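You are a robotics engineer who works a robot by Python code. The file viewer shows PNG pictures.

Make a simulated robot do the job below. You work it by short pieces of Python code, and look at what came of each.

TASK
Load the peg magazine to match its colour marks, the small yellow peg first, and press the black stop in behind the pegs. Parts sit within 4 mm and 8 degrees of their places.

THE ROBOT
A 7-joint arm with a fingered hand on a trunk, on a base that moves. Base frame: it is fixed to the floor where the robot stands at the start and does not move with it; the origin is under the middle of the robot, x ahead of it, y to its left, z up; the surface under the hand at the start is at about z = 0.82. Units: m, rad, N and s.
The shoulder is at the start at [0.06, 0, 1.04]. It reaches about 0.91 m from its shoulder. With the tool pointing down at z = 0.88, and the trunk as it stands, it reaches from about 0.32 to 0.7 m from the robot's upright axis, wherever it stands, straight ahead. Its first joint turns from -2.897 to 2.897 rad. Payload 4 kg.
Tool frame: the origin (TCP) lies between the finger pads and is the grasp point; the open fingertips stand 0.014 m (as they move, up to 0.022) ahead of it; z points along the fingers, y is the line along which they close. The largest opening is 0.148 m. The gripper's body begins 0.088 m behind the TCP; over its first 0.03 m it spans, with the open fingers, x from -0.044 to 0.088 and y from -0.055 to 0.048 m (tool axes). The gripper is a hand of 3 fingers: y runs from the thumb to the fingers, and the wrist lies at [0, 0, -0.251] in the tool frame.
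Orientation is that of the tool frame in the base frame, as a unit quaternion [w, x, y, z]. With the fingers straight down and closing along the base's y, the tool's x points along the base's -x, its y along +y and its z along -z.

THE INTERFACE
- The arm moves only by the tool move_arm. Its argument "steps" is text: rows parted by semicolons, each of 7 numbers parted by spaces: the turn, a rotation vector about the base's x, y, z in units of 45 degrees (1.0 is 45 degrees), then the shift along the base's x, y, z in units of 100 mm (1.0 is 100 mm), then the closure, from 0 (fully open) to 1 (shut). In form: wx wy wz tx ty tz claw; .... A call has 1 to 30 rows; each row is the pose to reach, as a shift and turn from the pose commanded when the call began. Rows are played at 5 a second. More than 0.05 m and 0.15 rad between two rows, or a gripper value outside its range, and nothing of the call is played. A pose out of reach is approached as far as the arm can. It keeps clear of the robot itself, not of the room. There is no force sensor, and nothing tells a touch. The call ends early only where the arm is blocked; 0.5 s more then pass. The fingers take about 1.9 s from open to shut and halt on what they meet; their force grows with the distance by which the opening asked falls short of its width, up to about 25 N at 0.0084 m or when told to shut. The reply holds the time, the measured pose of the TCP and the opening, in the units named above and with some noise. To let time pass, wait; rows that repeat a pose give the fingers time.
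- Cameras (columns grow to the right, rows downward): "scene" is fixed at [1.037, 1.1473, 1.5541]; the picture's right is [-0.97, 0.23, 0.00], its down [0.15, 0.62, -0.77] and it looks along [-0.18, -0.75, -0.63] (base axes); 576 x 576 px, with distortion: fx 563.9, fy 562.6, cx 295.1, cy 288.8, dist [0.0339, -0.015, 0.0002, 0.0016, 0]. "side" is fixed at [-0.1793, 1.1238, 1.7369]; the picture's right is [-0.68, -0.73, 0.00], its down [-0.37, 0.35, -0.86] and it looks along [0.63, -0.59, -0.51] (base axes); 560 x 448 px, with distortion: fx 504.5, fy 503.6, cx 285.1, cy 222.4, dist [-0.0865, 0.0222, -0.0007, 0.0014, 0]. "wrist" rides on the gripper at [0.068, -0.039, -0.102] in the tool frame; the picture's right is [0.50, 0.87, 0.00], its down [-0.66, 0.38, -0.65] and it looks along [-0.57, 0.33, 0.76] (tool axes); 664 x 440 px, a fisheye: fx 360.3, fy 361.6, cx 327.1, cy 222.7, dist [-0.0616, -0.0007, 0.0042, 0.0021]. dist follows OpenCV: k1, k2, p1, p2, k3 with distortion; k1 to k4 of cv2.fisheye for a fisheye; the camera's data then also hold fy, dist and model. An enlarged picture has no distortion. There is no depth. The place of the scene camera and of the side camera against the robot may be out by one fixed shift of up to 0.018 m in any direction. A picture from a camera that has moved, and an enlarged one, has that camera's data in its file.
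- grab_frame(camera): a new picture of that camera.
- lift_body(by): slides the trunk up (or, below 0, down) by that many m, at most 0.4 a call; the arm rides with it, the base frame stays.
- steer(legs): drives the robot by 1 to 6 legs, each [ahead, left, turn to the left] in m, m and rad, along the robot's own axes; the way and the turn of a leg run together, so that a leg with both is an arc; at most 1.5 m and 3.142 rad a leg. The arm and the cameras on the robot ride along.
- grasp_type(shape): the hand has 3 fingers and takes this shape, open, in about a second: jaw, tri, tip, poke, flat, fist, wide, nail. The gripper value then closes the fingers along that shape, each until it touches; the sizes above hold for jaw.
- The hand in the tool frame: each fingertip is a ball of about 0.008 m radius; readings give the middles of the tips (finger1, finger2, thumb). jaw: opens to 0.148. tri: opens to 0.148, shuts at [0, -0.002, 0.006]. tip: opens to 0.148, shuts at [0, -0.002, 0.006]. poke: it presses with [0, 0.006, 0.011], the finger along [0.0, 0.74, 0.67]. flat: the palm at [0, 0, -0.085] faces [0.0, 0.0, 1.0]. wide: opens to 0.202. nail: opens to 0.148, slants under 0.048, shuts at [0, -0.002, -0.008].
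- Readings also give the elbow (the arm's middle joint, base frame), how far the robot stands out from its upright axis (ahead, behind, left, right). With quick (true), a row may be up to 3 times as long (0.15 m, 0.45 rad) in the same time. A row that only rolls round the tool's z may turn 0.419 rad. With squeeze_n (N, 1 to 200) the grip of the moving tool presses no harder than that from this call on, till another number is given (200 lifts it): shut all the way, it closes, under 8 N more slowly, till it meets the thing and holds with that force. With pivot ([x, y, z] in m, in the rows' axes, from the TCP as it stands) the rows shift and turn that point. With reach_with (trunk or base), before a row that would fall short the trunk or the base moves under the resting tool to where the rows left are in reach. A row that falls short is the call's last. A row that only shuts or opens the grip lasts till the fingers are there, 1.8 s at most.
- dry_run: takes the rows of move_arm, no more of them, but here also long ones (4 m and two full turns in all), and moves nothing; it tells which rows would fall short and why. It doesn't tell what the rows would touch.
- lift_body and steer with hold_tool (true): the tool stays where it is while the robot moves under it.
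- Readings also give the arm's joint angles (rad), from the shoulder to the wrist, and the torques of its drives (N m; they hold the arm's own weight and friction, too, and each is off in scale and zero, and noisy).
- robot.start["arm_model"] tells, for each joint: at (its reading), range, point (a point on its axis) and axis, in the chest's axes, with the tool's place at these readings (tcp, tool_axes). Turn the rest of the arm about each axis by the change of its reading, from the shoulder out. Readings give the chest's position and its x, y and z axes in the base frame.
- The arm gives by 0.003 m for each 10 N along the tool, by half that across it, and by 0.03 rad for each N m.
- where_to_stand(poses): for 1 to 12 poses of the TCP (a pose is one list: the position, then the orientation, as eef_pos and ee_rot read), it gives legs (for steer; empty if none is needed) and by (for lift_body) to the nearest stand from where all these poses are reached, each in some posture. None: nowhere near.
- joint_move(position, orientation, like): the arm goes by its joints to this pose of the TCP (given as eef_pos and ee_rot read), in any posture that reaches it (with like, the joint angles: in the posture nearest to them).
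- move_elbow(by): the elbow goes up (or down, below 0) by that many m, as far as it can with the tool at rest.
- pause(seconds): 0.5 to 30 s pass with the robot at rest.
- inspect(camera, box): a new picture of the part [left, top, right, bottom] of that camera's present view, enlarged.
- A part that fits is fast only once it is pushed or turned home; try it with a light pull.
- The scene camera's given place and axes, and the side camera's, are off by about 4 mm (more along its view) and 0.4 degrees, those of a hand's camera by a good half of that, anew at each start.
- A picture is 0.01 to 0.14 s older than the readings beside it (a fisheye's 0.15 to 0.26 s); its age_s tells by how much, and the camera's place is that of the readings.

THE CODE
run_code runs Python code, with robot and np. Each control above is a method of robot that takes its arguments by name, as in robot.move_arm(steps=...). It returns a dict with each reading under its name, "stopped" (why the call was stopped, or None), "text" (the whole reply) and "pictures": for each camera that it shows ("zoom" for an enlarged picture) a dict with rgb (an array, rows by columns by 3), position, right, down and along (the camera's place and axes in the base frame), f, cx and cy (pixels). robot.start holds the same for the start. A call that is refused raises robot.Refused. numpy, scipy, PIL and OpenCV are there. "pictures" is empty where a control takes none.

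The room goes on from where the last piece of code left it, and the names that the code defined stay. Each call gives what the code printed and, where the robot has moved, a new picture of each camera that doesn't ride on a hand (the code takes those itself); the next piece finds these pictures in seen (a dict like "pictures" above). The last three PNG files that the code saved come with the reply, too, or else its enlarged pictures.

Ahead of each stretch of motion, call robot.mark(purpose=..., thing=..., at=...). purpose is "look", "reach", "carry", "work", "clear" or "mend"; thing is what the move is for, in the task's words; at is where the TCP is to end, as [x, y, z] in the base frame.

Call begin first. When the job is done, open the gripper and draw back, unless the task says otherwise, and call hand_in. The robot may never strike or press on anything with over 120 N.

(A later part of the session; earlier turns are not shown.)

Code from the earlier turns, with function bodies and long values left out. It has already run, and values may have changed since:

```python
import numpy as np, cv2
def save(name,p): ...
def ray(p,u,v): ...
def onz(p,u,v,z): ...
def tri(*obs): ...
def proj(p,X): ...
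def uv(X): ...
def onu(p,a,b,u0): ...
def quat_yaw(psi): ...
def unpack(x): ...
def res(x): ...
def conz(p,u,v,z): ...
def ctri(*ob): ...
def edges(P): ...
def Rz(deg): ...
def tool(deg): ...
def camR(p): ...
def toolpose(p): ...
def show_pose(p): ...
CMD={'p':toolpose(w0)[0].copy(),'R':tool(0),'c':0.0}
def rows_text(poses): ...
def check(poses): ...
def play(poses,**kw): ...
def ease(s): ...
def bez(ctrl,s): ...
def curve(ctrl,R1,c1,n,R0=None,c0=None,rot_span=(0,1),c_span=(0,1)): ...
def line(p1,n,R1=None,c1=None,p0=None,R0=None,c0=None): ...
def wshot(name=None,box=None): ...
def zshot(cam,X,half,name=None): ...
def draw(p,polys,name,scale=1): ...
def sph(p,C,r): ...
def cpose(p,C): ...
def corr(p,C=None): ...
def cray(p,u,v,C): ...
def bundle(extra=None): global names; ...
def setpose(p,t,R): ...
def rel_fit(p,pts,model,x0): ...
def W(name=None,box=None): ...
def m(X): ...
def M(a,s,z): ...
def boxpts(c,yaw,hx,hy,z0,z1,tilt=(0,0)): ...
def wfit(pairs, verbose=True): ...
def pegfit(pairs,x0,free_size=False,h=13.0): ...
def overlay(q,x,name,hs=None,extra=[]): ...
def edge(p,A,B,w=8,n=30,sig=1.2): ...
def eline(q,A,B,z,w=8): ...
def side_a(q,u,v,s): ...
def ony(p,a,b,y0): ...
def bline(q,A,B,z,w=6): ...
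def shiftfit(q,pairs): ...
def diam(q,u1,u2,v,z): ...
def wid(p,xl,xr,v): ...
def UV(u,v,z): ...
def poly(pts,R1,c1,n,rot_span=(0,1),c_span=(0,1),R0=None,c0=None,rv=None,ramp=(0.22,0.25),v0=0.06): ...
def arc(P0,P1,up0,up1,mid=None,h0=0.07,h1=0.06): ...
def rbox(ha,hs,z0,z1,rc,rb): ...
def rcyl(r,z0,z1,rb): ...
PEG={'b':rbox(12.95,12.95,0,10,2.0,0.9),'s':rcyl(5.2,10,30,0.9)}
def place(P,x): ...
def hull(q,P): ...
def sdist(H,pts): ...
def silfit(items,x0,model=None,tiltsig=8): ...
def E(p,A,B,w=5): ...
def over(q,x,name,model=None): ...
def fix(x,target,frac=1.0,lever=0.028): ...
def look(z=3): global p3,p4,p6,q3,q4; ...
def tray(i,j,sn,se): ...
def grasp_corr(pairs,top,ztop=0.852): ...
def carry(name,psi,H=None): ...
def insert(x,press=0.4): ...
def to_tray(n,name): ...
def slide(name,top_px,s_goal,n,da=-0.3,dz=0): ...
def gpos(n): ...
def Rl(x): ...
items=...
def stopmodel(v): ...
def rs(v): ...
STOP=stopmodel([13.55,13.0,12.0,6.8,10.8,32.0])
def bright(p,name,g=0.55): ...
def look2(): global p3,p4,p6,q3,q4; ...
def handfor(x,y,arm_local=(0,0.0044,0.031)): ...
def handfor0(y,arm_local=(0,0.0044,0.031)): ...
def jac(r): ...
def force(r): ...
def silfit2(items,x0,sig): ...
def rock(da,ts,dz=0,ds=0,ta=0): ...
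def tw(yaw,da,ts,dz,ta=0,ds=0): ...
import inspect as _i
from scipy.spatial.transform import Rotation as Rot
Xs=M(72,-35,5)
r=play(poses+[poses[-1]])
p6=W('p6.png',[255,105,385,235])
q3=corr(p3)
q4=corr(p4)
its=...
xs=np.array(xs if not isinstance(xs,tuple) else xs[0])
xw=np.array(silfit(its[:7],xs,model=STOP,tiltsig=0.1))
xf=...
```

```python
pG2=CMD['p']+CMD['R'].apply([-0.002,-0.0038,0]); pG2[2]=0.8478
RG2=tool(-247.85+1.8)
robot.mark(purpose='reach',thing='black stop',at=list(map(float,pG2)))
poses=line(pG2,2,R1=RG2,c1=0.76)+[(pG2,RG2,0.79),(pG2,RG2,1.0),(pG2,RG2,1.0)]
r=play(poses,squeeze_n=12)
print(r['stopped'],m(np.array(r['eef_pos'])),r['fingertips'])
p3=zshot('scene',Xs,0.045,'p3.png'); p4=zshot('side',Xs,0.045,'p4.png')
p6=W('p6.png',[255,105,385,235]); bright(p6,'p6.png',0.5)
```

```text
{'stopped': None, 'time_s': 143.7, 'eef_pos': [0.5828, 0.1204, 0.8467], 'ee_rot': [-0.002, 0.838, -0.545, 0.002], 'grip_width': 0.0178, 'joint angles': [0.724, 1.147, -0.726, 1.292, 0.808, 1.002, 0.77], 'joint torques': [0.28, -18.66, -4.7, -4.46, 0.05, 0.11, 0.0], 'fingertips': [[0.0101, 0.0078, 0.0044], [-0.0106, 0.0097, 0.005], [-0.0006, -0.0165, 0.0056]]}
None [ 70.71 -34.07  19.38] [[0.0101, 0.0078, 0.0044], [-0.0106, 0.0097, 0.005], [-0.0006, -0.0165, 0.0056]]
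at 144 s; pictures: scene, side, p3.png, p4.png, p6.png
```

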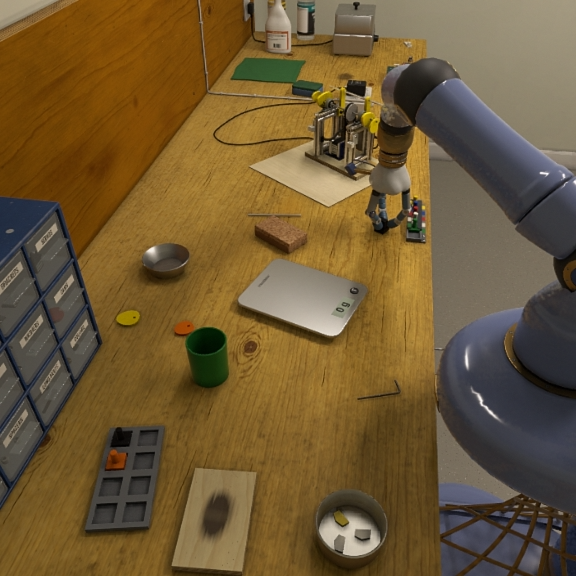

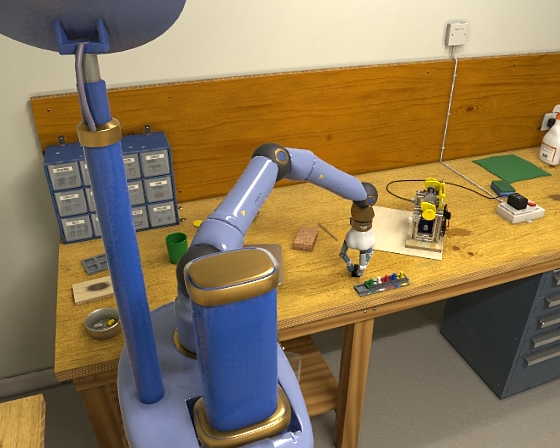

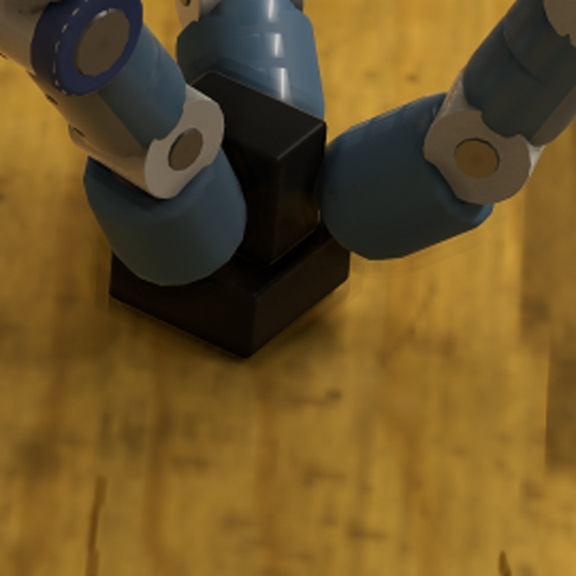

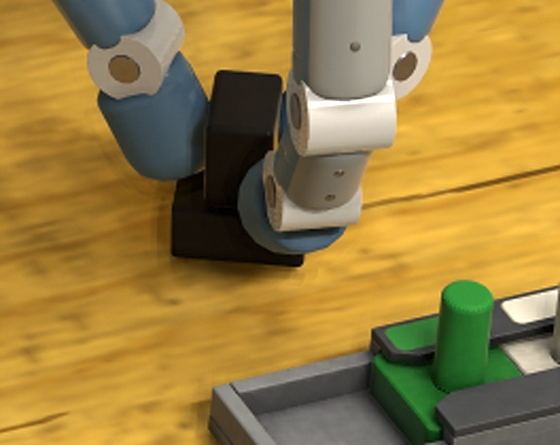

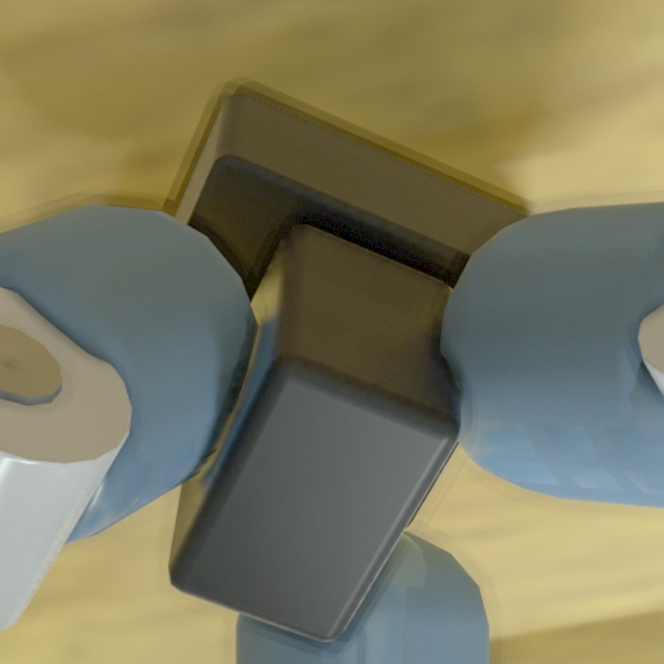

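```python
q3=corr(p3); q4=corr(p4)
its=[(p6,'b',E(p6,(255,95),(490,203),3)),(p6,'b',E(p6,(222,112),(178,210),3)),
     (p6,'f',E(p6,(182,591),(235,611),3)),(p6,'f',E(p6,(456,445),(413,515),3)),(p6,'f',E(p6,(180,495),(171,570),3)),
     (q3,'b',E(q3,(118,299),(238,355),3)),(q3,'b',E(q3,(254,352),(343,285),3)),(q3,'f',E(q3,(228,74),(318,117),3)),(q3,'b',E(q3,(112,258),(110,290),3)),(q3,'b',E(q3,(351,256),(349,278),3)),
     (q4,'b',E(q4,(178,257),(298,267),3)),(q4,'f',E(q4,(222,70),(278,74),3)),(q4,'b',E(q4,(174,205),(172,250),3))]
x0=np.array([73,-33,-10.1,40,0,0.])
xw=np.array(silfit(its[:5],x0,model=STOP,tiltsig=0.5))
xf=np.array(silfit(its[5:],x0,model=STOP,tiltsig=2))
for nm,x in [('wrist',xw),('fixed',xf)]:
    bot=M(x[0],x[1],x[2])
    print(nm,'bottom in tool',CMD['R'].inv().apply(bot-CMD['p'])*1000, 'measured tcp',CMD['R'].inv().apply(bot-np.array(r['eef_pos']))*1000)
over(p6,xw,'o6.png',STOP); over(q3,xf,'o3.png',STOP); over(q4,xf,'o4.png',STOP)
```

```text
a,s,z,yaw,tilt_a,tilt_s [ 74.67 -31.7   -5.11  51.27  -0.28   0.15] sd [0.25 0.16 0.51 0.39 0.32 0.47] res mm [-0.04  0.06  0.   -0.1  -0.01 -0.01 -0.04  0.07  0.07  0.05]
a,s,z,yaw,tilt_a,tilt_s [ 74.43 -32.47  -9.36  58.17  -3.25   0.67] sd [0.09 0.17 0.12 0.5  0.47 0.52] res mm [-0.06 -0.12 -0.27 -0.05 -0.04 -0.16 -0.17 -0.24 -0.24 -0.   -0.02 -0.06 -0.11 -0.2   0.07  0.  ]
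wrist bottom in tool [ 1.2936 -5.3328 25.5891] measured tcp [ 1.2626 -4.4418 24.4891]
fixed bottom in tool [ 1.6496 -4.6037 29.8414] measured tcp [ 1.6186 -3.7127 28.7414]
at 144 s; pictures: o6.png, o3.png, o4.png
```

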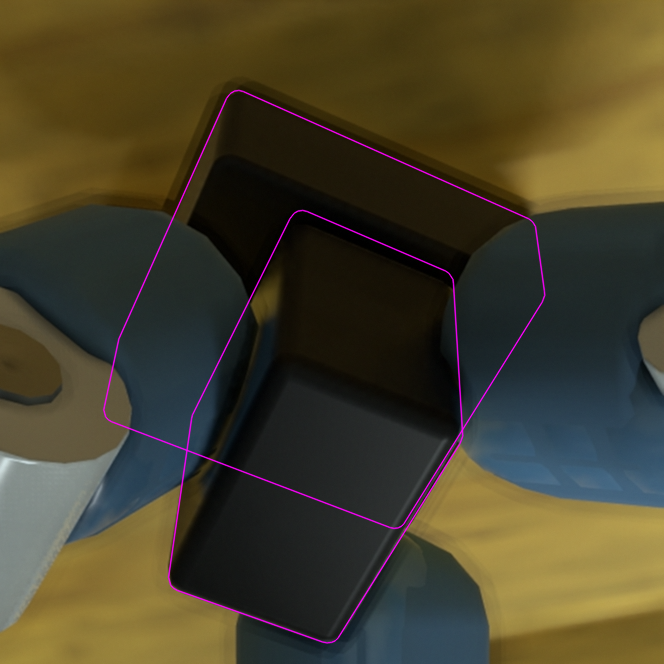

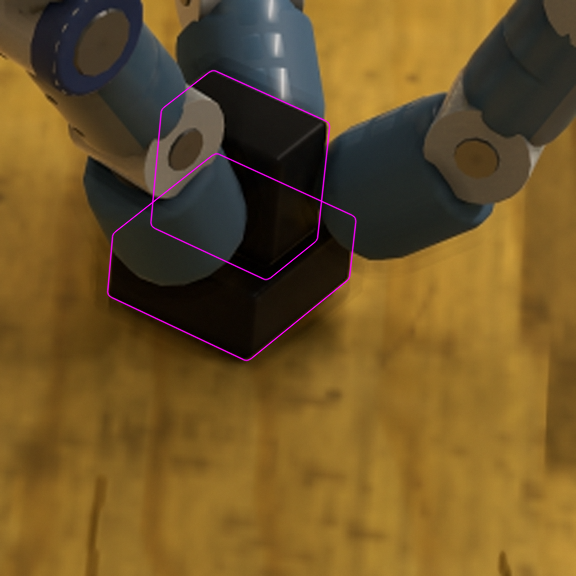

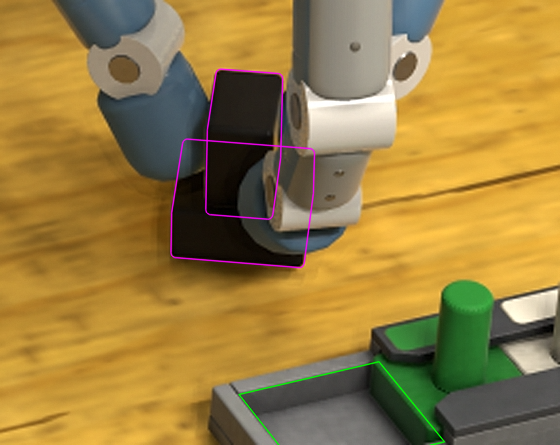

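```python
g=robot.grab_frame(camera='wrist'); print({k:g[k] for k in g if k not in('pictures','text')})
p3=zshot('scene',Xs,0.045,'p3.png'); p4=zshot('side',Xs,0.045,'p4.png')
p6=W('p6.png',[255,105,385,235]); bright(p6,'p6.png',0.5)
```

```text
{'stopped': None, 'taken': ''}
at 144 s; pictures: p3.png, p4.png, p6.png
```

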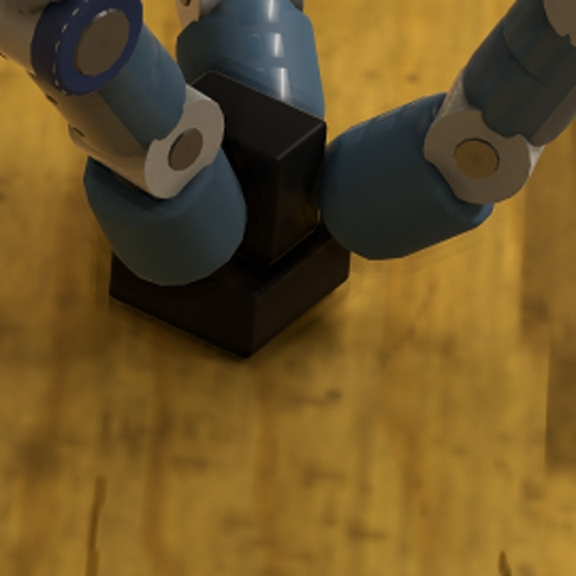

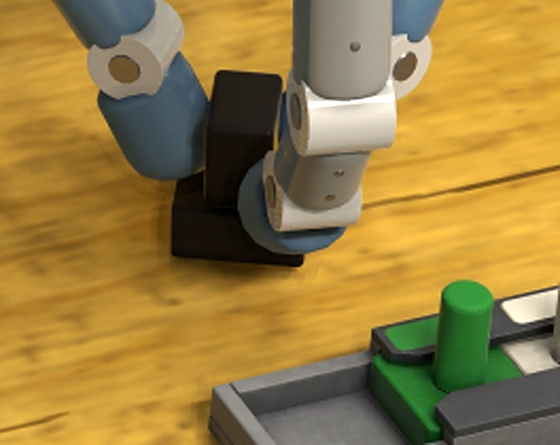

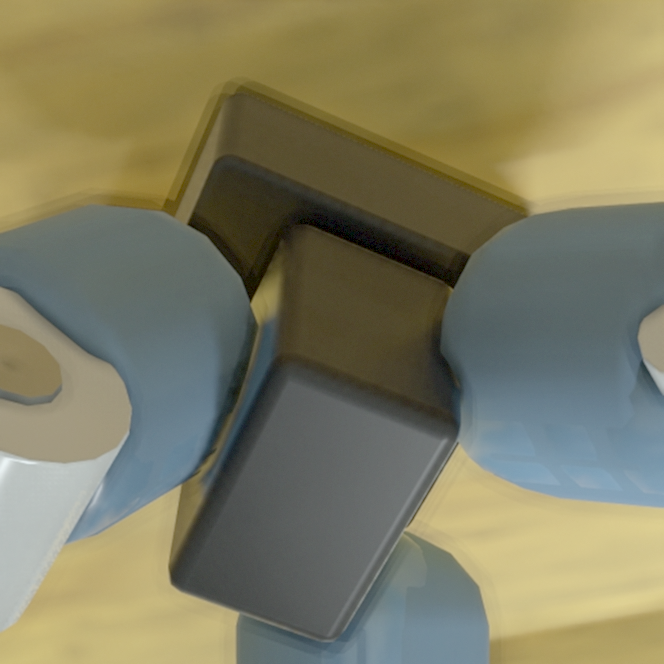

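```python
ARM=(0.0012,-0.004,0.0298)
x_now=np.array([74.2,-32.3,-9.6,55,-1.0,0.3])
yH=np.array([0,-13.5,8,90,0,0])
pH,RH=handfor(x_now,yH,arm_local=ARM)[:2]
print(m(pH),np.degrees((RH*tool(-202.85).inv()).as_rotvec()))
pts=arc(CMD['p'],pH,0.010,0.004,h0=0.03,h1=0.012)
poses=poly(pts,RH,1.0,11,rot_span=(0.12,0.85))
for p,R,c in poses: print(np.round(m(p),1), np.round(np.degrees((R*CMD['R'].inv()).as_rotvec()),1))
print(check(poses))
```

```text
[ -4.25 -13.91  38.09] [ 1.0449 -0.0081 -8.1998]
[ 70.1 -34.7  22.7] [0. 0. 0.]
[ 70.1 -34.7  31.2] [ 0.  -0.   1.4]
[ 65.4 -33.4  41.8] [ 0.1 -0.1  5. ]
[ 55.3 -30.6  48. ] [ 0.3 -0.1  9.9]
[ 44.  -27.4  51. ] [ 0.4 -0.2 15.5]
[ 32.3 -24.1  52. ] [ 0.6 -0.2 21.4]
[ 20.6 -20.9  51.7] [ 0.8 -0.3 26.9]
[  9.  -17.6  50. ] [ 0.9 -0.4 31.4]
[ -1.5 -14.7  46. ] [ 1.  -0.4 34.4]
[ -4.2 -13.9  40. ] [ 1.  -0.4 35. ]
[ -4.2 -13.9  38.1] [ 1.  -0.4 35. ]
[np.float64(0.012163565897426324), 0.10219458287948628]
at 144 s; pictures: none, as the robot has not moved
```

```python
def RW(x):
    o=place(np.zeros((1,3)),x)[0]
    Bm=(place(np.eye(3)*1000,x)-o).T
    return Rot.from_matrix(Bm)
OFF=M(0.7,1.3,0)-M(0,0,0)
def hf(x,y,p=None,R=None):
    p=CMD['p'] if p is None else p; R=CMD['R'] if R is None else R
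    Rd=RW(y)*RW(x).inv()
    return M(*y[:3])+Rd.apply(p+OFF-M(*x[:3]))-OFF, Rd*R
print(np.round(RW(np.zeros(6)).as_matrix(),3), place(np.zeros((1,3)),x_now), M(*x_now[:3]))
pH,RH=hf(x_now,yH)
print(m(pH),np.degrees((RH*tool(-202.85).inv()).as_rotvec()))
assert abs(m(pH)[0]+2)<1.5 and abs(m(pH)[1]+17.5)<1.5
pts=arc(CMD['p'],pH,0.010,0.004,h0=0.03,h1=0.012)
poses=poly(pts,RH,1.0,11,rot_span=(0.12,0.85))
robot.mark(purpose='carry',thing='black stop',at=list(map(float,pH)))
r=play(poses+[poses[-1]]*2)
print(r['stopped'],m(np.array(r['eef_pos'])),r['fingertips']); force(r)
look2()
```

```text
[[ 0.922  0.388  0.   ]
 [-0.388  0.922 -0.   ]
 [-0.     0.     1.   ]] [[0.5867 0.1207 0.8177]] [0.5867 0.1207 0.8177]
[ -2.7  -18.19  38.04] [ 1.0449 -0.0081 -8.1998]
{'stopped': None, 'time_s': 146.6, 'eef_pos': [0.5211, 0.1616, 0.8649], 'ee_rot': [-0.011, 0.963, -0.268, -0.002], 'grip_width': 0.0173, 'joint angles': [0.838, 0.984, -0.616, 1.501, 0.663, 0.897, 0.068], 'joint torques': [0.26, -17.51, -3.97, -4.44, 0.04, 0.1, 0.0], 'fingertips': [[0.0145, 0.0062, 0.0053], [-0.0109, 0.0031, 0.0029], [-0.0001, -0.0146, 0.0046]]}
None [ -2.15 -20.06  37.58] [[0.0145, 0.0062, 0.0053], [-0.0109, 0.0031, 0.0029], [-0.0001, -0.0146, 0.0046]]
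force on stop a,s,z [-0.3 -0.1  0.4] chest z 1.1382
at 147 s; pictures: scene, side, p6.png, p3.png, p4.png
```

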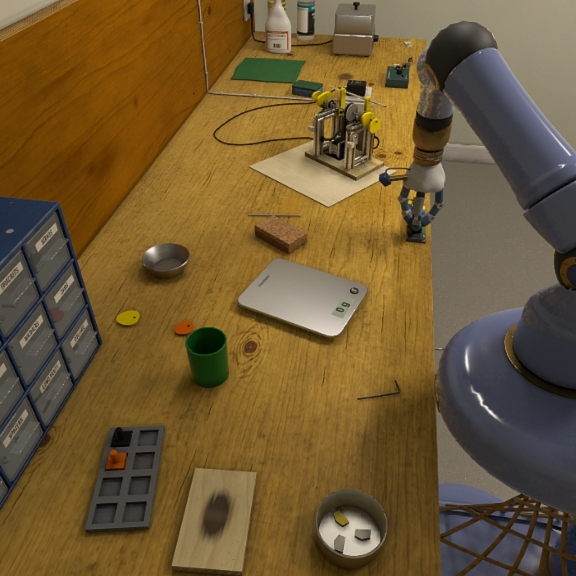

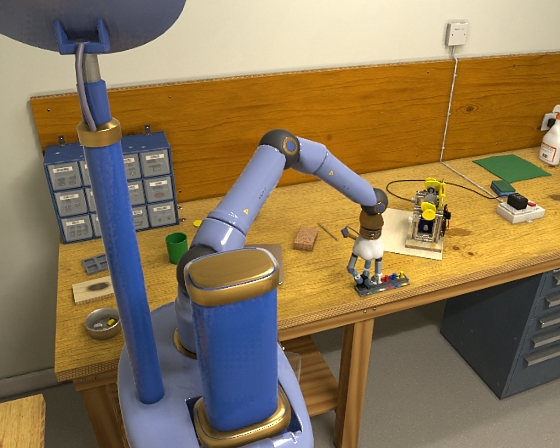

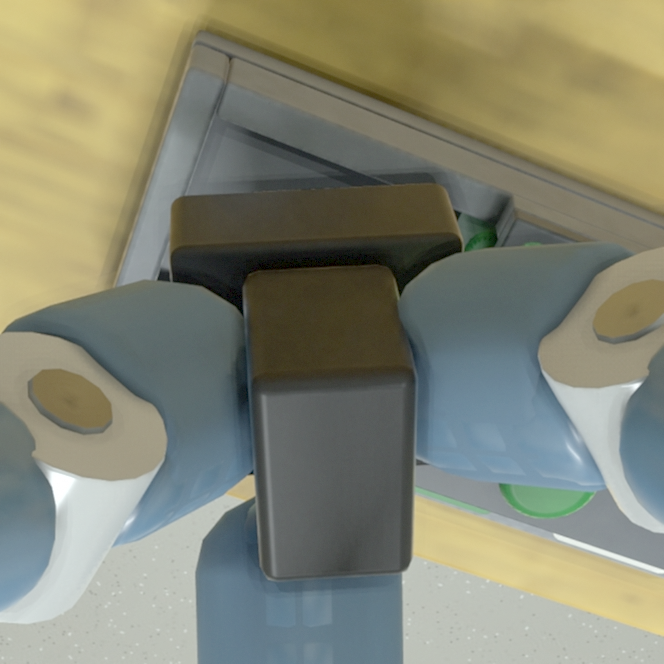

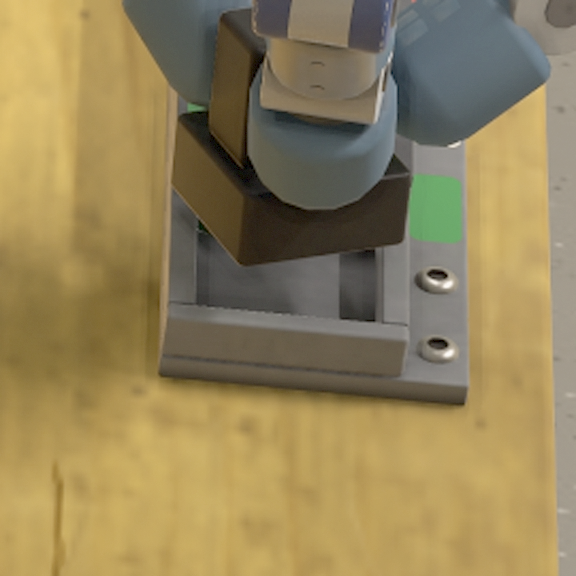

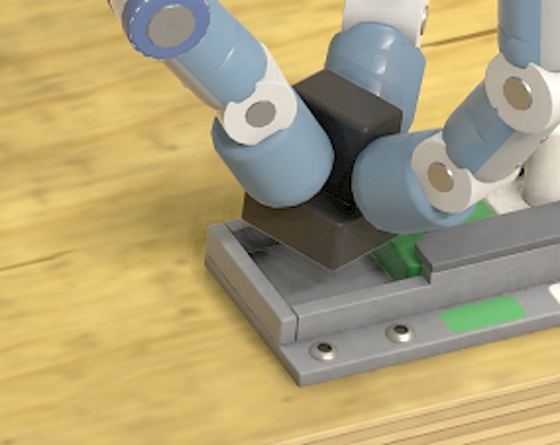

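```python
its=[(p6,'b',E(p6,(190,196),(432,184),3)),(p6,'b',E(p6,(170,210),(171,275),3)),(p6,'b',E(p6,(449,196),(461,235),3)),
     (p6,'f',E(p6,(275,581),(398,576),3)),(p6,'f',E(p6,(414,470),(413,560),3)),(p6,'f',E(p6,(255,480),(260,565),3)),
     (q3,'b',E(q3,(177,194),(236,260),3)),(q3,'b',E(q3,(250,265),(395,245),3)),(q3,'b',E(q3,(178,122),(173,180),3)),(q3,'b',E(q3,(411,182),(406,235),3)),(q3,'f',E(q3,(219,22),(211,95),3)),
     (q4,'b',E(q4,(249,224),(326,267),3)),(q4,'b',E(q4,(338,267),(390,238),3)),(q4,'f',E(q4,(333,71),(396,104),3)),(q4,'f',E(q4,(296,86),(320,72),3)),(q4,'b',E(q4,(246,196),(243,215),3))]
x0=np.array([0,-16,8,115,0,0.])
xw=np.array(silfit(its[:6],x0,model=STOP,tiltsig=8))
xf=np.array(silfit(its[6:],x0,model=STOP,tiltsig=8))
xa=np.array(silfit(its,x0,model=STOP,tiltsig=8))
over(p6,xw,'o6.png',STOP); over(q3,xf,'o3.png',STOP); over(q4,xf,'o4.png',STOP)
print(p6['position'], np.array(r['eef_pos'])-CMD['p'])
```

```text
rough edge (177, 194) (236, 260) 1.09
a,s,z,yaw,tilt_a,tilt_s [  2.13 -13.53  13.75 112.98   4.18   3.34] sd [0.22 0.16 0.59 0.51 0.55 0.95] res mm [-0.02  0.06 -0.07 -0.02  0.06 -0.22 -0.07  0.08  0.09  0.12 -0.08  0.23]
a,s,z,yaw,tilt_a,tilt_s [  1.5  -15.6    7.01 112.61   4.13   2.43] sd [0.09 0.13 0.08 0.36 0.44 0.31] res mm [ 0.29 -0.21 -0.05 -0.02 -0.23 -0.16 -0.15 -0.1   0.01  0.02 -0.15 -0.17 -0.39 -0.33 -0.41 -0.22 -0.28 -0.14 -0.14 -0.11]
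a,s,z,yaw,tilt_a,tilt_s [  1.39 -14.47   8.5  114.77   4.32  -0.58] sd [0.08 0.09 0.06 0.29 0.25 0.28] res mm [-0.67 -1.08  0.72  0.81 -0.15  0.04  1.47  1.68  0.46  0.82  0.32  1.19  1.16  1.08  0.56  0.1   0.26  0.55 -1.15 -0.62  1.76  1.13  0.13 -0.15
 -0.11  0.7  -0.66 -0.22 -0.47 -0.68 -0.8  -0.41]
[0.5997 0.1602 0.9674] [-0.0002 -0.0019 -0.0005]
at 147 s; pictures: o6.png, o3.png, o4.png
```

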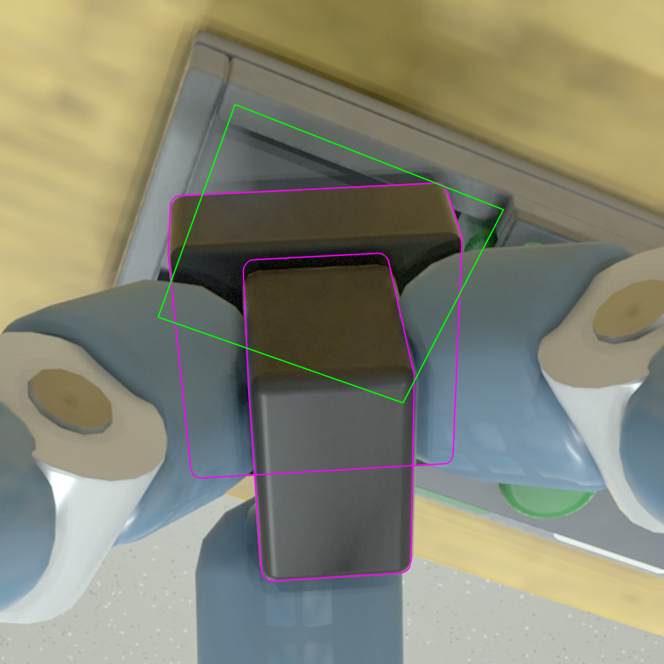

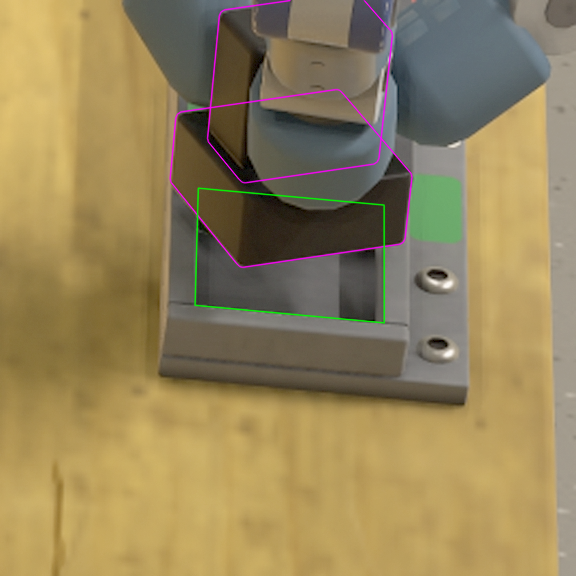

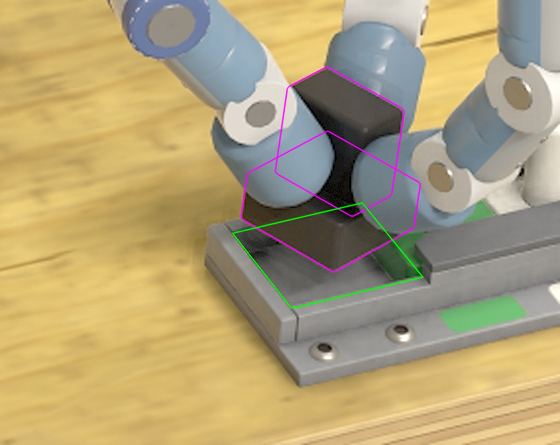

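```python
print({k:(np.abs(v[:,0]).max(),v[:,2].min(),v[:,2].max()) for k,v in PEG.items()})
xN=np.array([1.6,-15.5,7.0,112.8,4.1,2.7])
pa_=np.array(r['eef_pos']); print('meas-cmd',m(pa_)-m(CMD['p']))
rs_=[v for k,v in PEG.items()]
stem_r=min(np.abs(v[:,0]).max() for v in PEG.values())
tips=np.array(r['fingertips'])
dirs=[(np.cos(np.pi/6),0.5),(-np.cos(np.pi/6),0.5),(0,-1)]
def clear(y,x=xN,pact=None,R=None,tips=tips):
    # distance of each finger's axis from the green stem, lips and walls, with the stop at pose y
    pact=(CMD['p']+OFF) if pact is None else pact; R=CMD['R'] if R is None else R
    Rd=RW(y)*RW(x).inv(); p=M(*y[:3])+Rd.apply(pact-M(*x[:3])); Rn=Rd*R
    out=[]
    for t,d in zip(tips,dirs):
        best=99
        for l in np.arange(0,0.0201,0.002):
            P=m(p+Rn.apply(t+l*np.array([d[0]*0.81,d[1]*0.81,-0.588])))
            dh=max(np.hypot(P[0],P[1]+41.5)-stem_r,0); dz=max(P[2]-23.4,0)
            best=min(best,np.hypot(dh,dz))
        out.append((round(best,1),np.round(m(p+Rn.apply(t)),1)))
    return out
pact=pa_+OFF
print('now',clear(xN,pact=pact))
for ta in (0,-4,-6,-8):
    for z in (2,0,-2,-4,-6.5):
        print(ta,z,clear(np.array([0,-14.3,z,90,ta,0]),pact=pact)[0])
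```

```text
{'b': (np.float64(12.95), np.float64(0.0), np.float64(10.0)), 's': (np.float64(5.2), np.float64(10.0), np.float64(30.0))}
meas-cmd [ 0.55 -1.87 -0.46]
now [(np.float64(16.2), array([ 12. , -26.9,  32.1])), (np.float64(22.6), array([-12.7, -20.2,  34.7])), (np.float64(33.6), array([ 0.5, -4.2, 33.2]))]
0 2 (np.float64(11.2), array([  4.8, -26.6,  28.3]))
0 0 (np.float64(10.1), array([  4.8, -26.6,  26.3]))
0 -2 (np.float64(9.1), array([  4.8, -26.6,  24.3]))
0 -4 (np.float64(8.2), array([  4.8, -26.6,  22.3]))
0 -6.5 (np.float64(7.2), array([  4.8, -26.6,  19.8]))
-4 2 (np.float64(13.3), array([  4.8, -24.8,  29.1]))
-4 0 (np.float64(12.2), array([  4.8, -24.8,  27.1]))
-4 -2 (np.float64(11.2), array([  4.8, -24.8,  25.1]))
-4 -4 (np.float64(10.3), array([  4.8, -24.8,  23.1]))
-4 -6.5 (np.float64(9.3), array([  4.8, -24.8,  20.6]))
-6 2 (np.float64(14.3), array([  4.8, -23.8,  29.4]))
-6 0 (np.float64(13.2), array([  4.8, -23.8,  27.4]))
-6 -2 (np.float64(12.3), array([  4.8, -23.8,  25.4]))
-6 -4 (np.float64(11.4), array([  4.8, -23.8,  23.4]))
-6 -6.5 (np.float64(10.4), array([  4.8, -23.8,  20.9]))
-8 2 (np.float64(15.3), array([  4.8, -22.9,  29.7]))
-8 0 (np.float64(14.3), array([  4.8, -22.9,  27.7]))
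-8 -2 (np.float64(13.4), array([  4.8, -22.9,  25.7]))
-8 -4 (np.float64(12.5), array([  4.8, -22.9,  23.7]))
-8 -6.5 (np.float64(11.5), array([  4.8, -22.9,  21.2]))
at 147 s; pictures: none, as the robot has not moved
```

```python
y1=np.array([0,-13.8,3.2,90,-5,0])
pb=CMD['p']+0.5*(pa_-CMD['p'])
p1,R1=hf(xN,y1,p=pb)
poses=[]
N=5
for k,(t,tz) in enumerate(zip([0.15,0.42,0.72,0.93,1.0],[-0.15,-0.1,0.25,0.75,1.0])):
    y=xN+(y1-xN)*t; y[2]=xN[2]+(y1[2]-xN[2])*tz
    pp,RR=hf(xN,y,p=CMD['p']+t*(pb-CMD['p']))
    poses.append((pp,RR,1.0))
print(check(poses),m(p1))
robot.mark(purpose='carry',thing='black stop',at=list(map(float,p1)))
r=play(poses+[poses[-1]]*2)
print(r['stopped'],m(np.array(r['eef_pos'])),r['fingertips']); force(r)
look2()
```

```text
[np.float64(0.0028132294240049557), 0.12986942917068492] [ -5.15 -10.69  33.64]
{'stopped': None, 'time_s': 148.2, 'eef_pos': [0.523, 0.1691, 0.8595], 'ee_rot': [0.074, 0.889, -0.452, 0.015], 'grip_width': 0.0173, 'joint angles': [0.74, 0.909, -0.653, 1.737, 0.84, 0.623, 0.302], 'joint torques': [0.3, -15.8, -4.18, -4.34, 0.03, 0.01, -0.04], 'fingertips': [[0.0142, 0.0061, 0.0052], [-0.0091, 0.0051, 0.0028], [0.0, -0.0132, 0.0041]]}
None [ -3.31 -12.41  32.18] [[0.0142, 0.0061, 0.0052], [-0.0091, 0.0051, 0.0028], [0.0, -0.0132, 0.0041]]
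force on stop a,s,z [-0.4 -1.9 -3.5] chest z 1.1382
at 148 s; pictures: scene, side, p6.png, p3.png, p4.png
```

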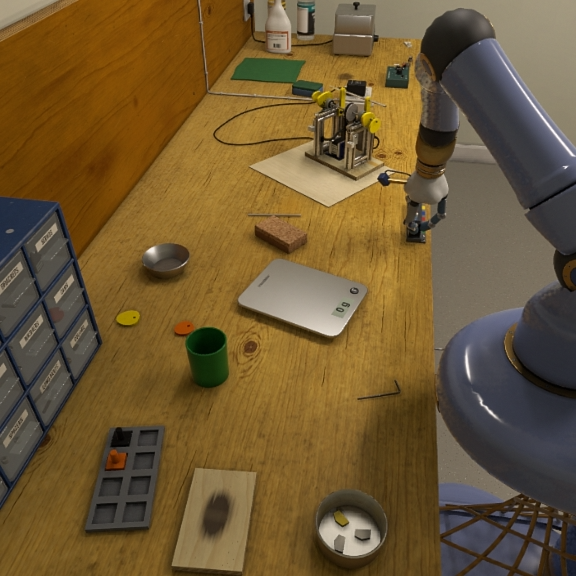

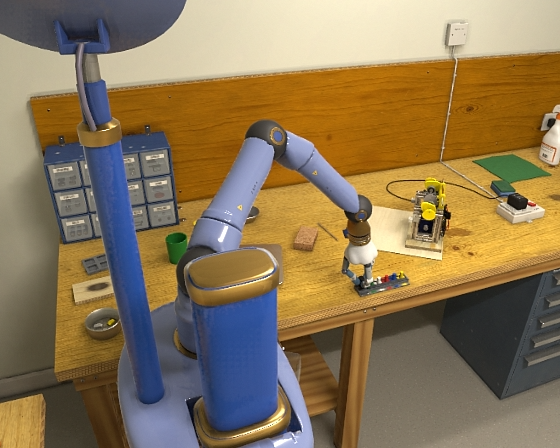

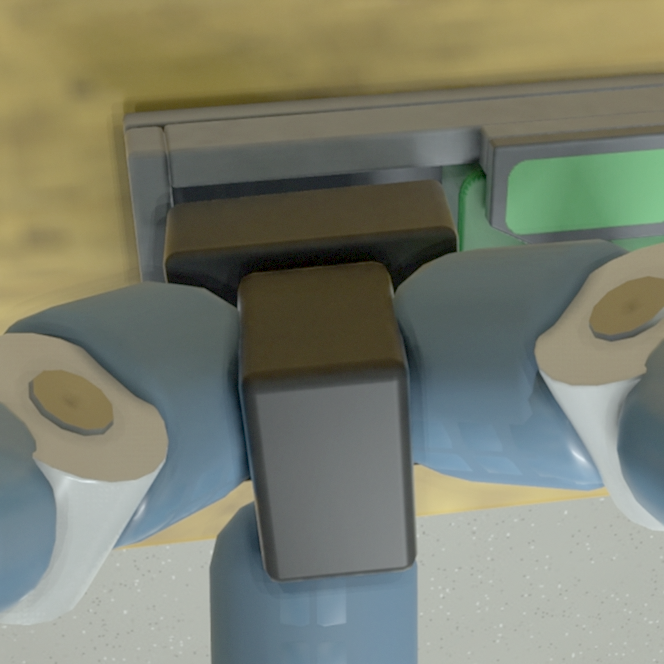

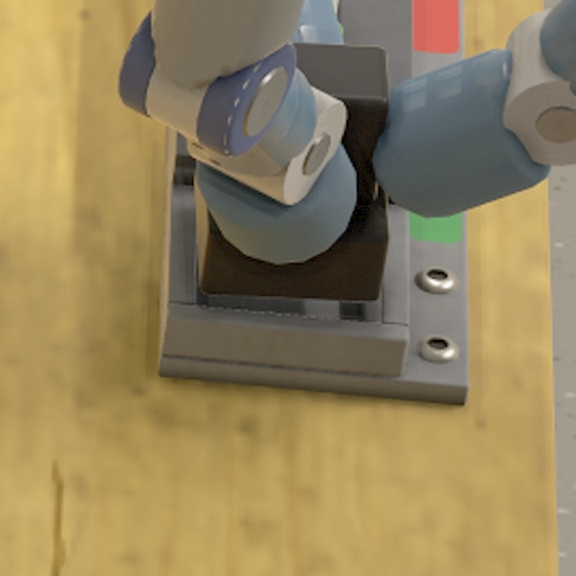

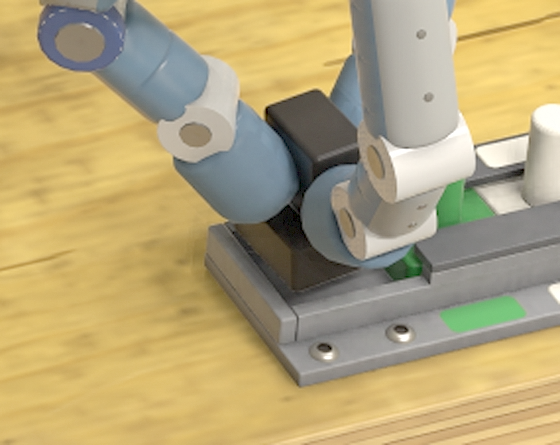

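```python
its=[(p6,'b',E(p6,(185,201),(425,181),3)),(p6,'b',E(p6,(165,215),(165,275),3)),(p6,'b',E(p6,(444,192),(456,230),3)),
     (p6,'f',E(p6,(280,581),(402,570),3)),(p6,'f',E(p6,(413,470),(416,555),3)),(p6,'f',E(p6,(252,485),(264,565),3)),
     (q3,'b',E(q3,(210,295),(372,301),3)),(q3,'b',E(q3,(387,240),(382,290),3)),(q3,'b',E(q3,(208,215),(201,280),3)),(q3,'f',E(q3,(300,43),(378,46),3)),(q3,'f',E(q3,(387,52),(387,90),2)),
     (q4,'b',E(q4,(300,289),(345,276),3)),(q4,'b',E(q4,(245,240),(286,286),3)),(q4,'f',E(q4,(272,103),(312,90),3)),(q4,'f',E(q4,(322,92),(350,120),3))]
x0=np.array([0,-14,3,90,-5,0.])
xw=np.array(silfit(its[:6],x0,model=STOP,tiltsig=8))
xf=np.array(silfit(its[6:],x0,model=STOP,tiltsig=8))
over(p6,xw,'o6.png',STOP); over(q3,xf,'o3.png',STOP); over(q4,xf,'o4.png',STOP)
```

```text
rough edge (252, 485) (264, 565) 1.33
a,s,z,yaw,tilt_a,tilt_s [  1.33 -12.52   9.66  92.97  -5.05   1.61] sd [0.22 0.17 0.59 0.52 0.4  0.98] res mm [ 0.03 -0.   -0.01 -0.07 -0.02 -0.07 -0.02  0.03  0.03  0.09  0.07  0.03]
a,s,z,yaw,tilt_a,tilt_s [ -0.25 -13.66   3.75  88.93  -6.69   3.68] sd [0.11 0.15 0.1  0.41 0.42 0.29] res mm [-0.   -0.17 -0.06 -0.58 -0.52  0.   -0.01 -0.14 -0.16  0.31 -0.08 -0.39  0.42 -0.34 -0.37 -0.08 -0.15  0.22]
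at 148 s; pictures: o6.png, o3.png, o4.png
```

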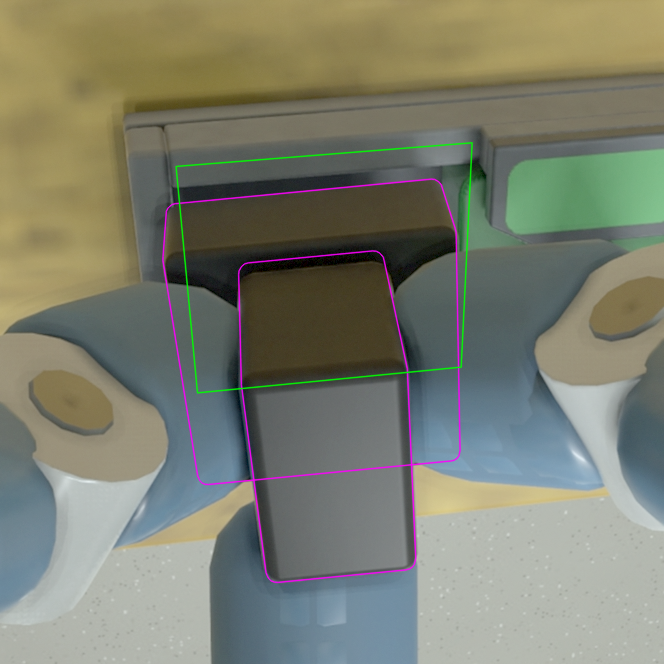

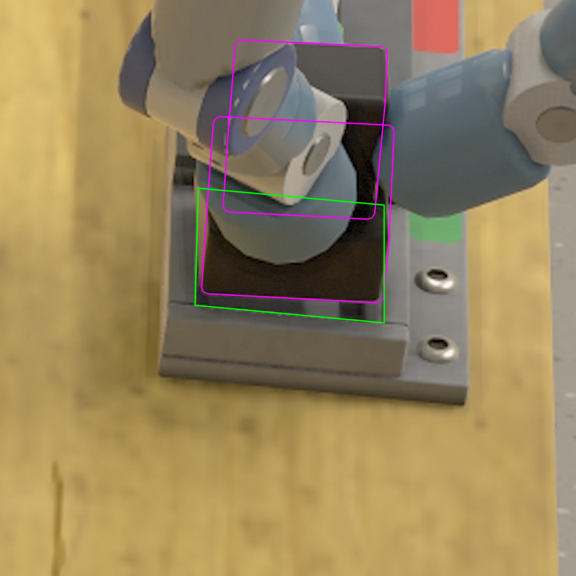

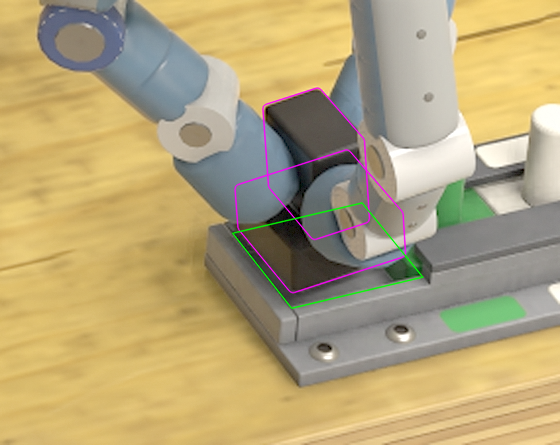

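```python
xN=np.array([-0.1,-13.5,3.6,92.0,-5.9,2.3])
pa_=np.array(r['eef_pos'])
y2=np.array([0,-14.4,1.2,90,-4.2,0.8])
pb=CMD['p']+0.35*(pa_-CMD['p'])
p2,R2=hf(xN,y2,p=pb)
poses=line(p2,3,R1=R2)
print(check(poses),m(p2))
robot.mark(purpose='carry',thing='black stop',at=list(map(float,p2)))
r=play(poses+[poses[-1]]*2)
print(r['stopped'],m(np.array(r['eef_pos'])),r['fingertips']); force(r)
look2()
```

```text
[np.float64(0.0016072137144377214), 0.02327544514649374] [ -5.16 -12.9   30.7 ]
{'stopped': None, 'time_s': 149.7, 'eef_pos': [0.5219, 0.1683, 0.8571], 'ee_rot': [0.06, 0.882, -0.467, 0.025], 'grip_width': 0.0174, 'joint angles': [0.77, 0.92, -0.642, 1.71, 0.852, 0.663, 0.316], 'joint torques': [0.3, -16.29, -4.06, -4.11, 0.09, -0.1, -0.01], 'fingertips': [[0.0144, 0.0072, 0.0052], [-0.0088, 0.006, 0.0045], [0.0, -0.0132, 0.0041]]}
None [ -4.01 -13.57  29.78] [[0.0144, 0.0072, 0.0052], [-0.0088, 0.006, 0.0045], [0.0, -0.0132, 0.0041]]
force on stop a,s,z [-0.5 -1.1 -2.3] chest z 1.1382
at 150 s; pictures: scene, side, p6.png, p3.png, p4.png
```

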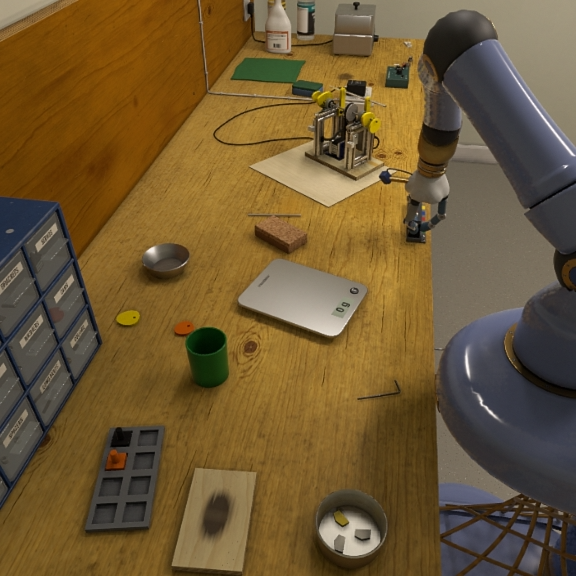

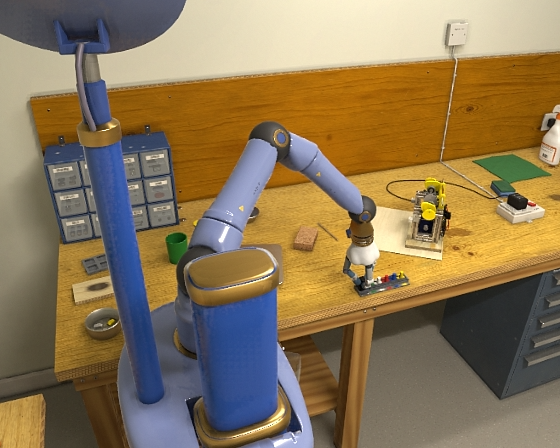

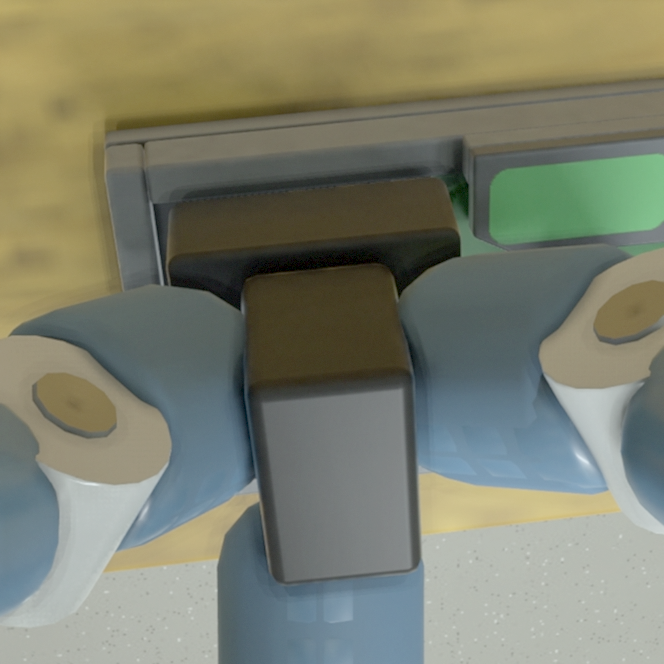

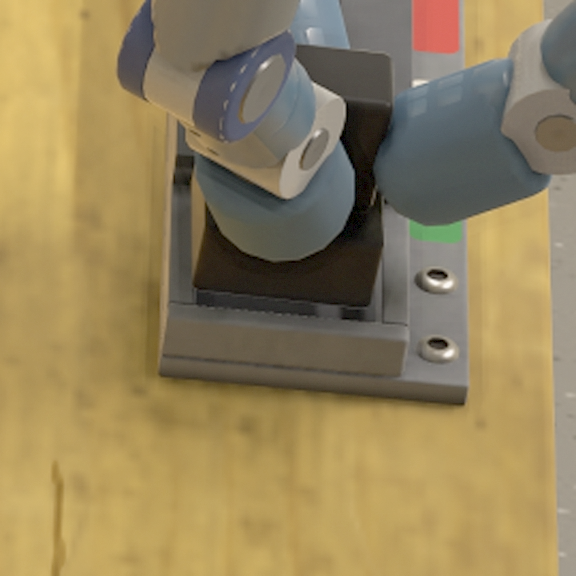

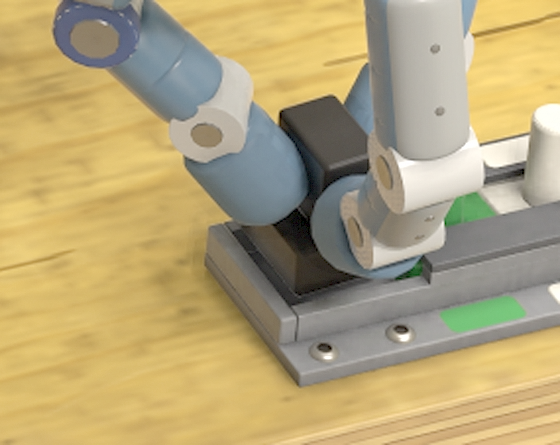

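```python
def fitboth(its,nw,x0):
    xw=np.array(silfit(its[:nw],x0,model=STOP,tiltsig=8))
    xf=np.array(silfit(its[nw:],x0,model=STOP,tiltsig=8))
    over(p6,xw,'o6.png',STOP); over(q3,xf,'o3.png',STOP); over(q4,xf,'o4.png',STOP)
    return xw,xf
its=[(p6,'b',E(p6,(188,201),(428,179),3)),(p6,'b',E(p6,(169,215),(168,275),3)),(p6,'b',E(p6,(451,200),(459,230),3)),
     (p6,'f',E(p6,(285,585),(405,574),3)),(p6,'f',E(p6,(417,475),(421,558),3)),(p6,'f',E(p6,(264,535),(269,570),3)),
     (q3,'b',E(q3,(203,290),(362,307),3)),(q3,'b',E(q3,(382,245),(373,295),3)),(q3,'b',E(q3,(204,225),(194,278),3)),(q3,'f',E(q3,(305,44),(382,51),3)),(q3,'f',E(q3,(393,60),(393,92),2)),
     (q4,'b',E(q4,(305,294),(350,282),3)),(q4,'b',E(q4,(252,243),(291,289),3)),(q4,'f',E(q4,(285,108),(326,96),3)),(q4,'f',E(q4,(337,99),(362,125),3))]
xw,xf=fitboth(its,6,np.array([1,-14.5,1.2,90,-4,0.]))
```

```text
rough edge (169, 215) (168, 275) 0.78
a,s,z,yaw,tilt_a,tilt_s [  2.51 -14.49   7.22  91.06  -3.09  -1.61] sd [0.2  0.18 0.58 0.57 0.47 1.06] res mm [ 0.09 -0.08  0.03 -0.09  0.08 -0.18  0.03 -0.02  0.03  0.11  0.26 -0.17]
a,s,z,yaw,tilt_a,tilt_s [  0.42 -15.32   1.76  87.29  -4.66   0.46] sd [0.12 0.15 0.09 0.46 0.43 0.32] res mm [-0.15 -0.21 -0.1  -0.55 -0.63  0.07 -0.08 -0.14 -0.2   0.28 -0.07 -0.39  0.44 -0.28 -0.42 -0.09 -0.28  0.35]
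at 150 s; pictures: o6.png, o3.png, o4.png
```

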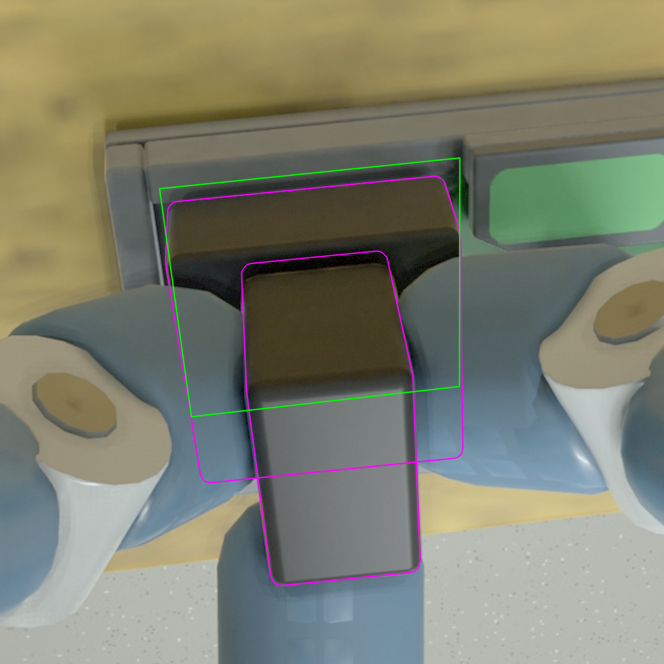

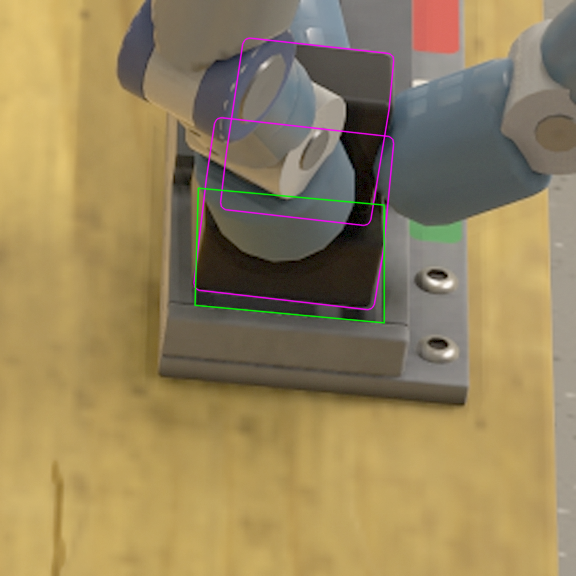

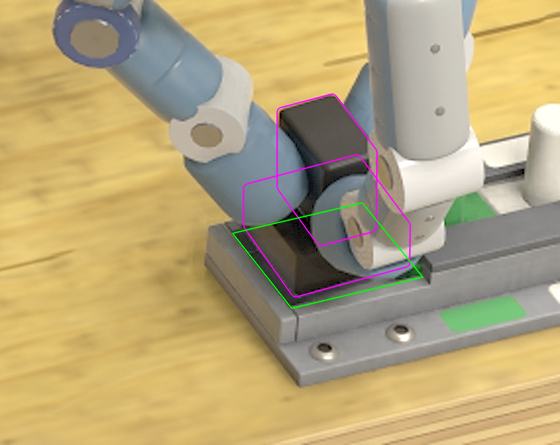

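```python
pc=CMD['p'].copy(); Rc=CMD['R']
d=lambda a,s,z: M(a,s,z)-M(0,0,0)
poses=[(pc+d(-0.9,0.3,-0.1),Rc,1.0),(pc+d(-1.3,0.3,-0.7),Rc,1.0),(pc+d(-1.2,0.3,-1.8),Rc,1.0),(pc+d(-1.1,0.3,-3.1),Rc,1.0),(pc+d(-1.1,0.4,-4.2),Rc,1.0)]
robot.mark(purpose='carry',thing='black stop',at=list(map(float,poses[-1][0])))
r=play(poses+[poses[-1]])
print(r['stopped'],m(CMD['p']),m(np.array(r['eef_pos'])),r['fingertips']); force(r)
look2()
```

```text
{'stopped': None, 'time_s': 151.4, 'eef_pos': [0.5205, 0.1693, 0.8541], 'ee_rot': [0.06, 0.882, -0.467, 0.025], 'grip_width': 0.0186, 'joint angles': [0.775, 0.923, -0.635, 1.717, 0.859, 0.651, 0.307], 'joint torques': [0.24, -15.97, -4.1, -4.13, 0.09, -0.05, 0.01], 'fingertips': [[0.0144, 0.0072, 0.0052], [-0.0088, 0.006, 0.0045], [0.0, -0.0132, 0.0041]]}
None [ -6.26 -12.5   26.5 ] [ -5.69 -13.19  26.78] [[0.0144, 0.0072, 0.0052], [-0.0088, 0.006, 0.0045], [0.0, -0.0132, 0.0041]]
force on stop a,s,z [-0.4 -1.4 -3. ] chest z 1.1382
at 151 s; pictures: scene, side, p6.png, p3.png, p4.png
```

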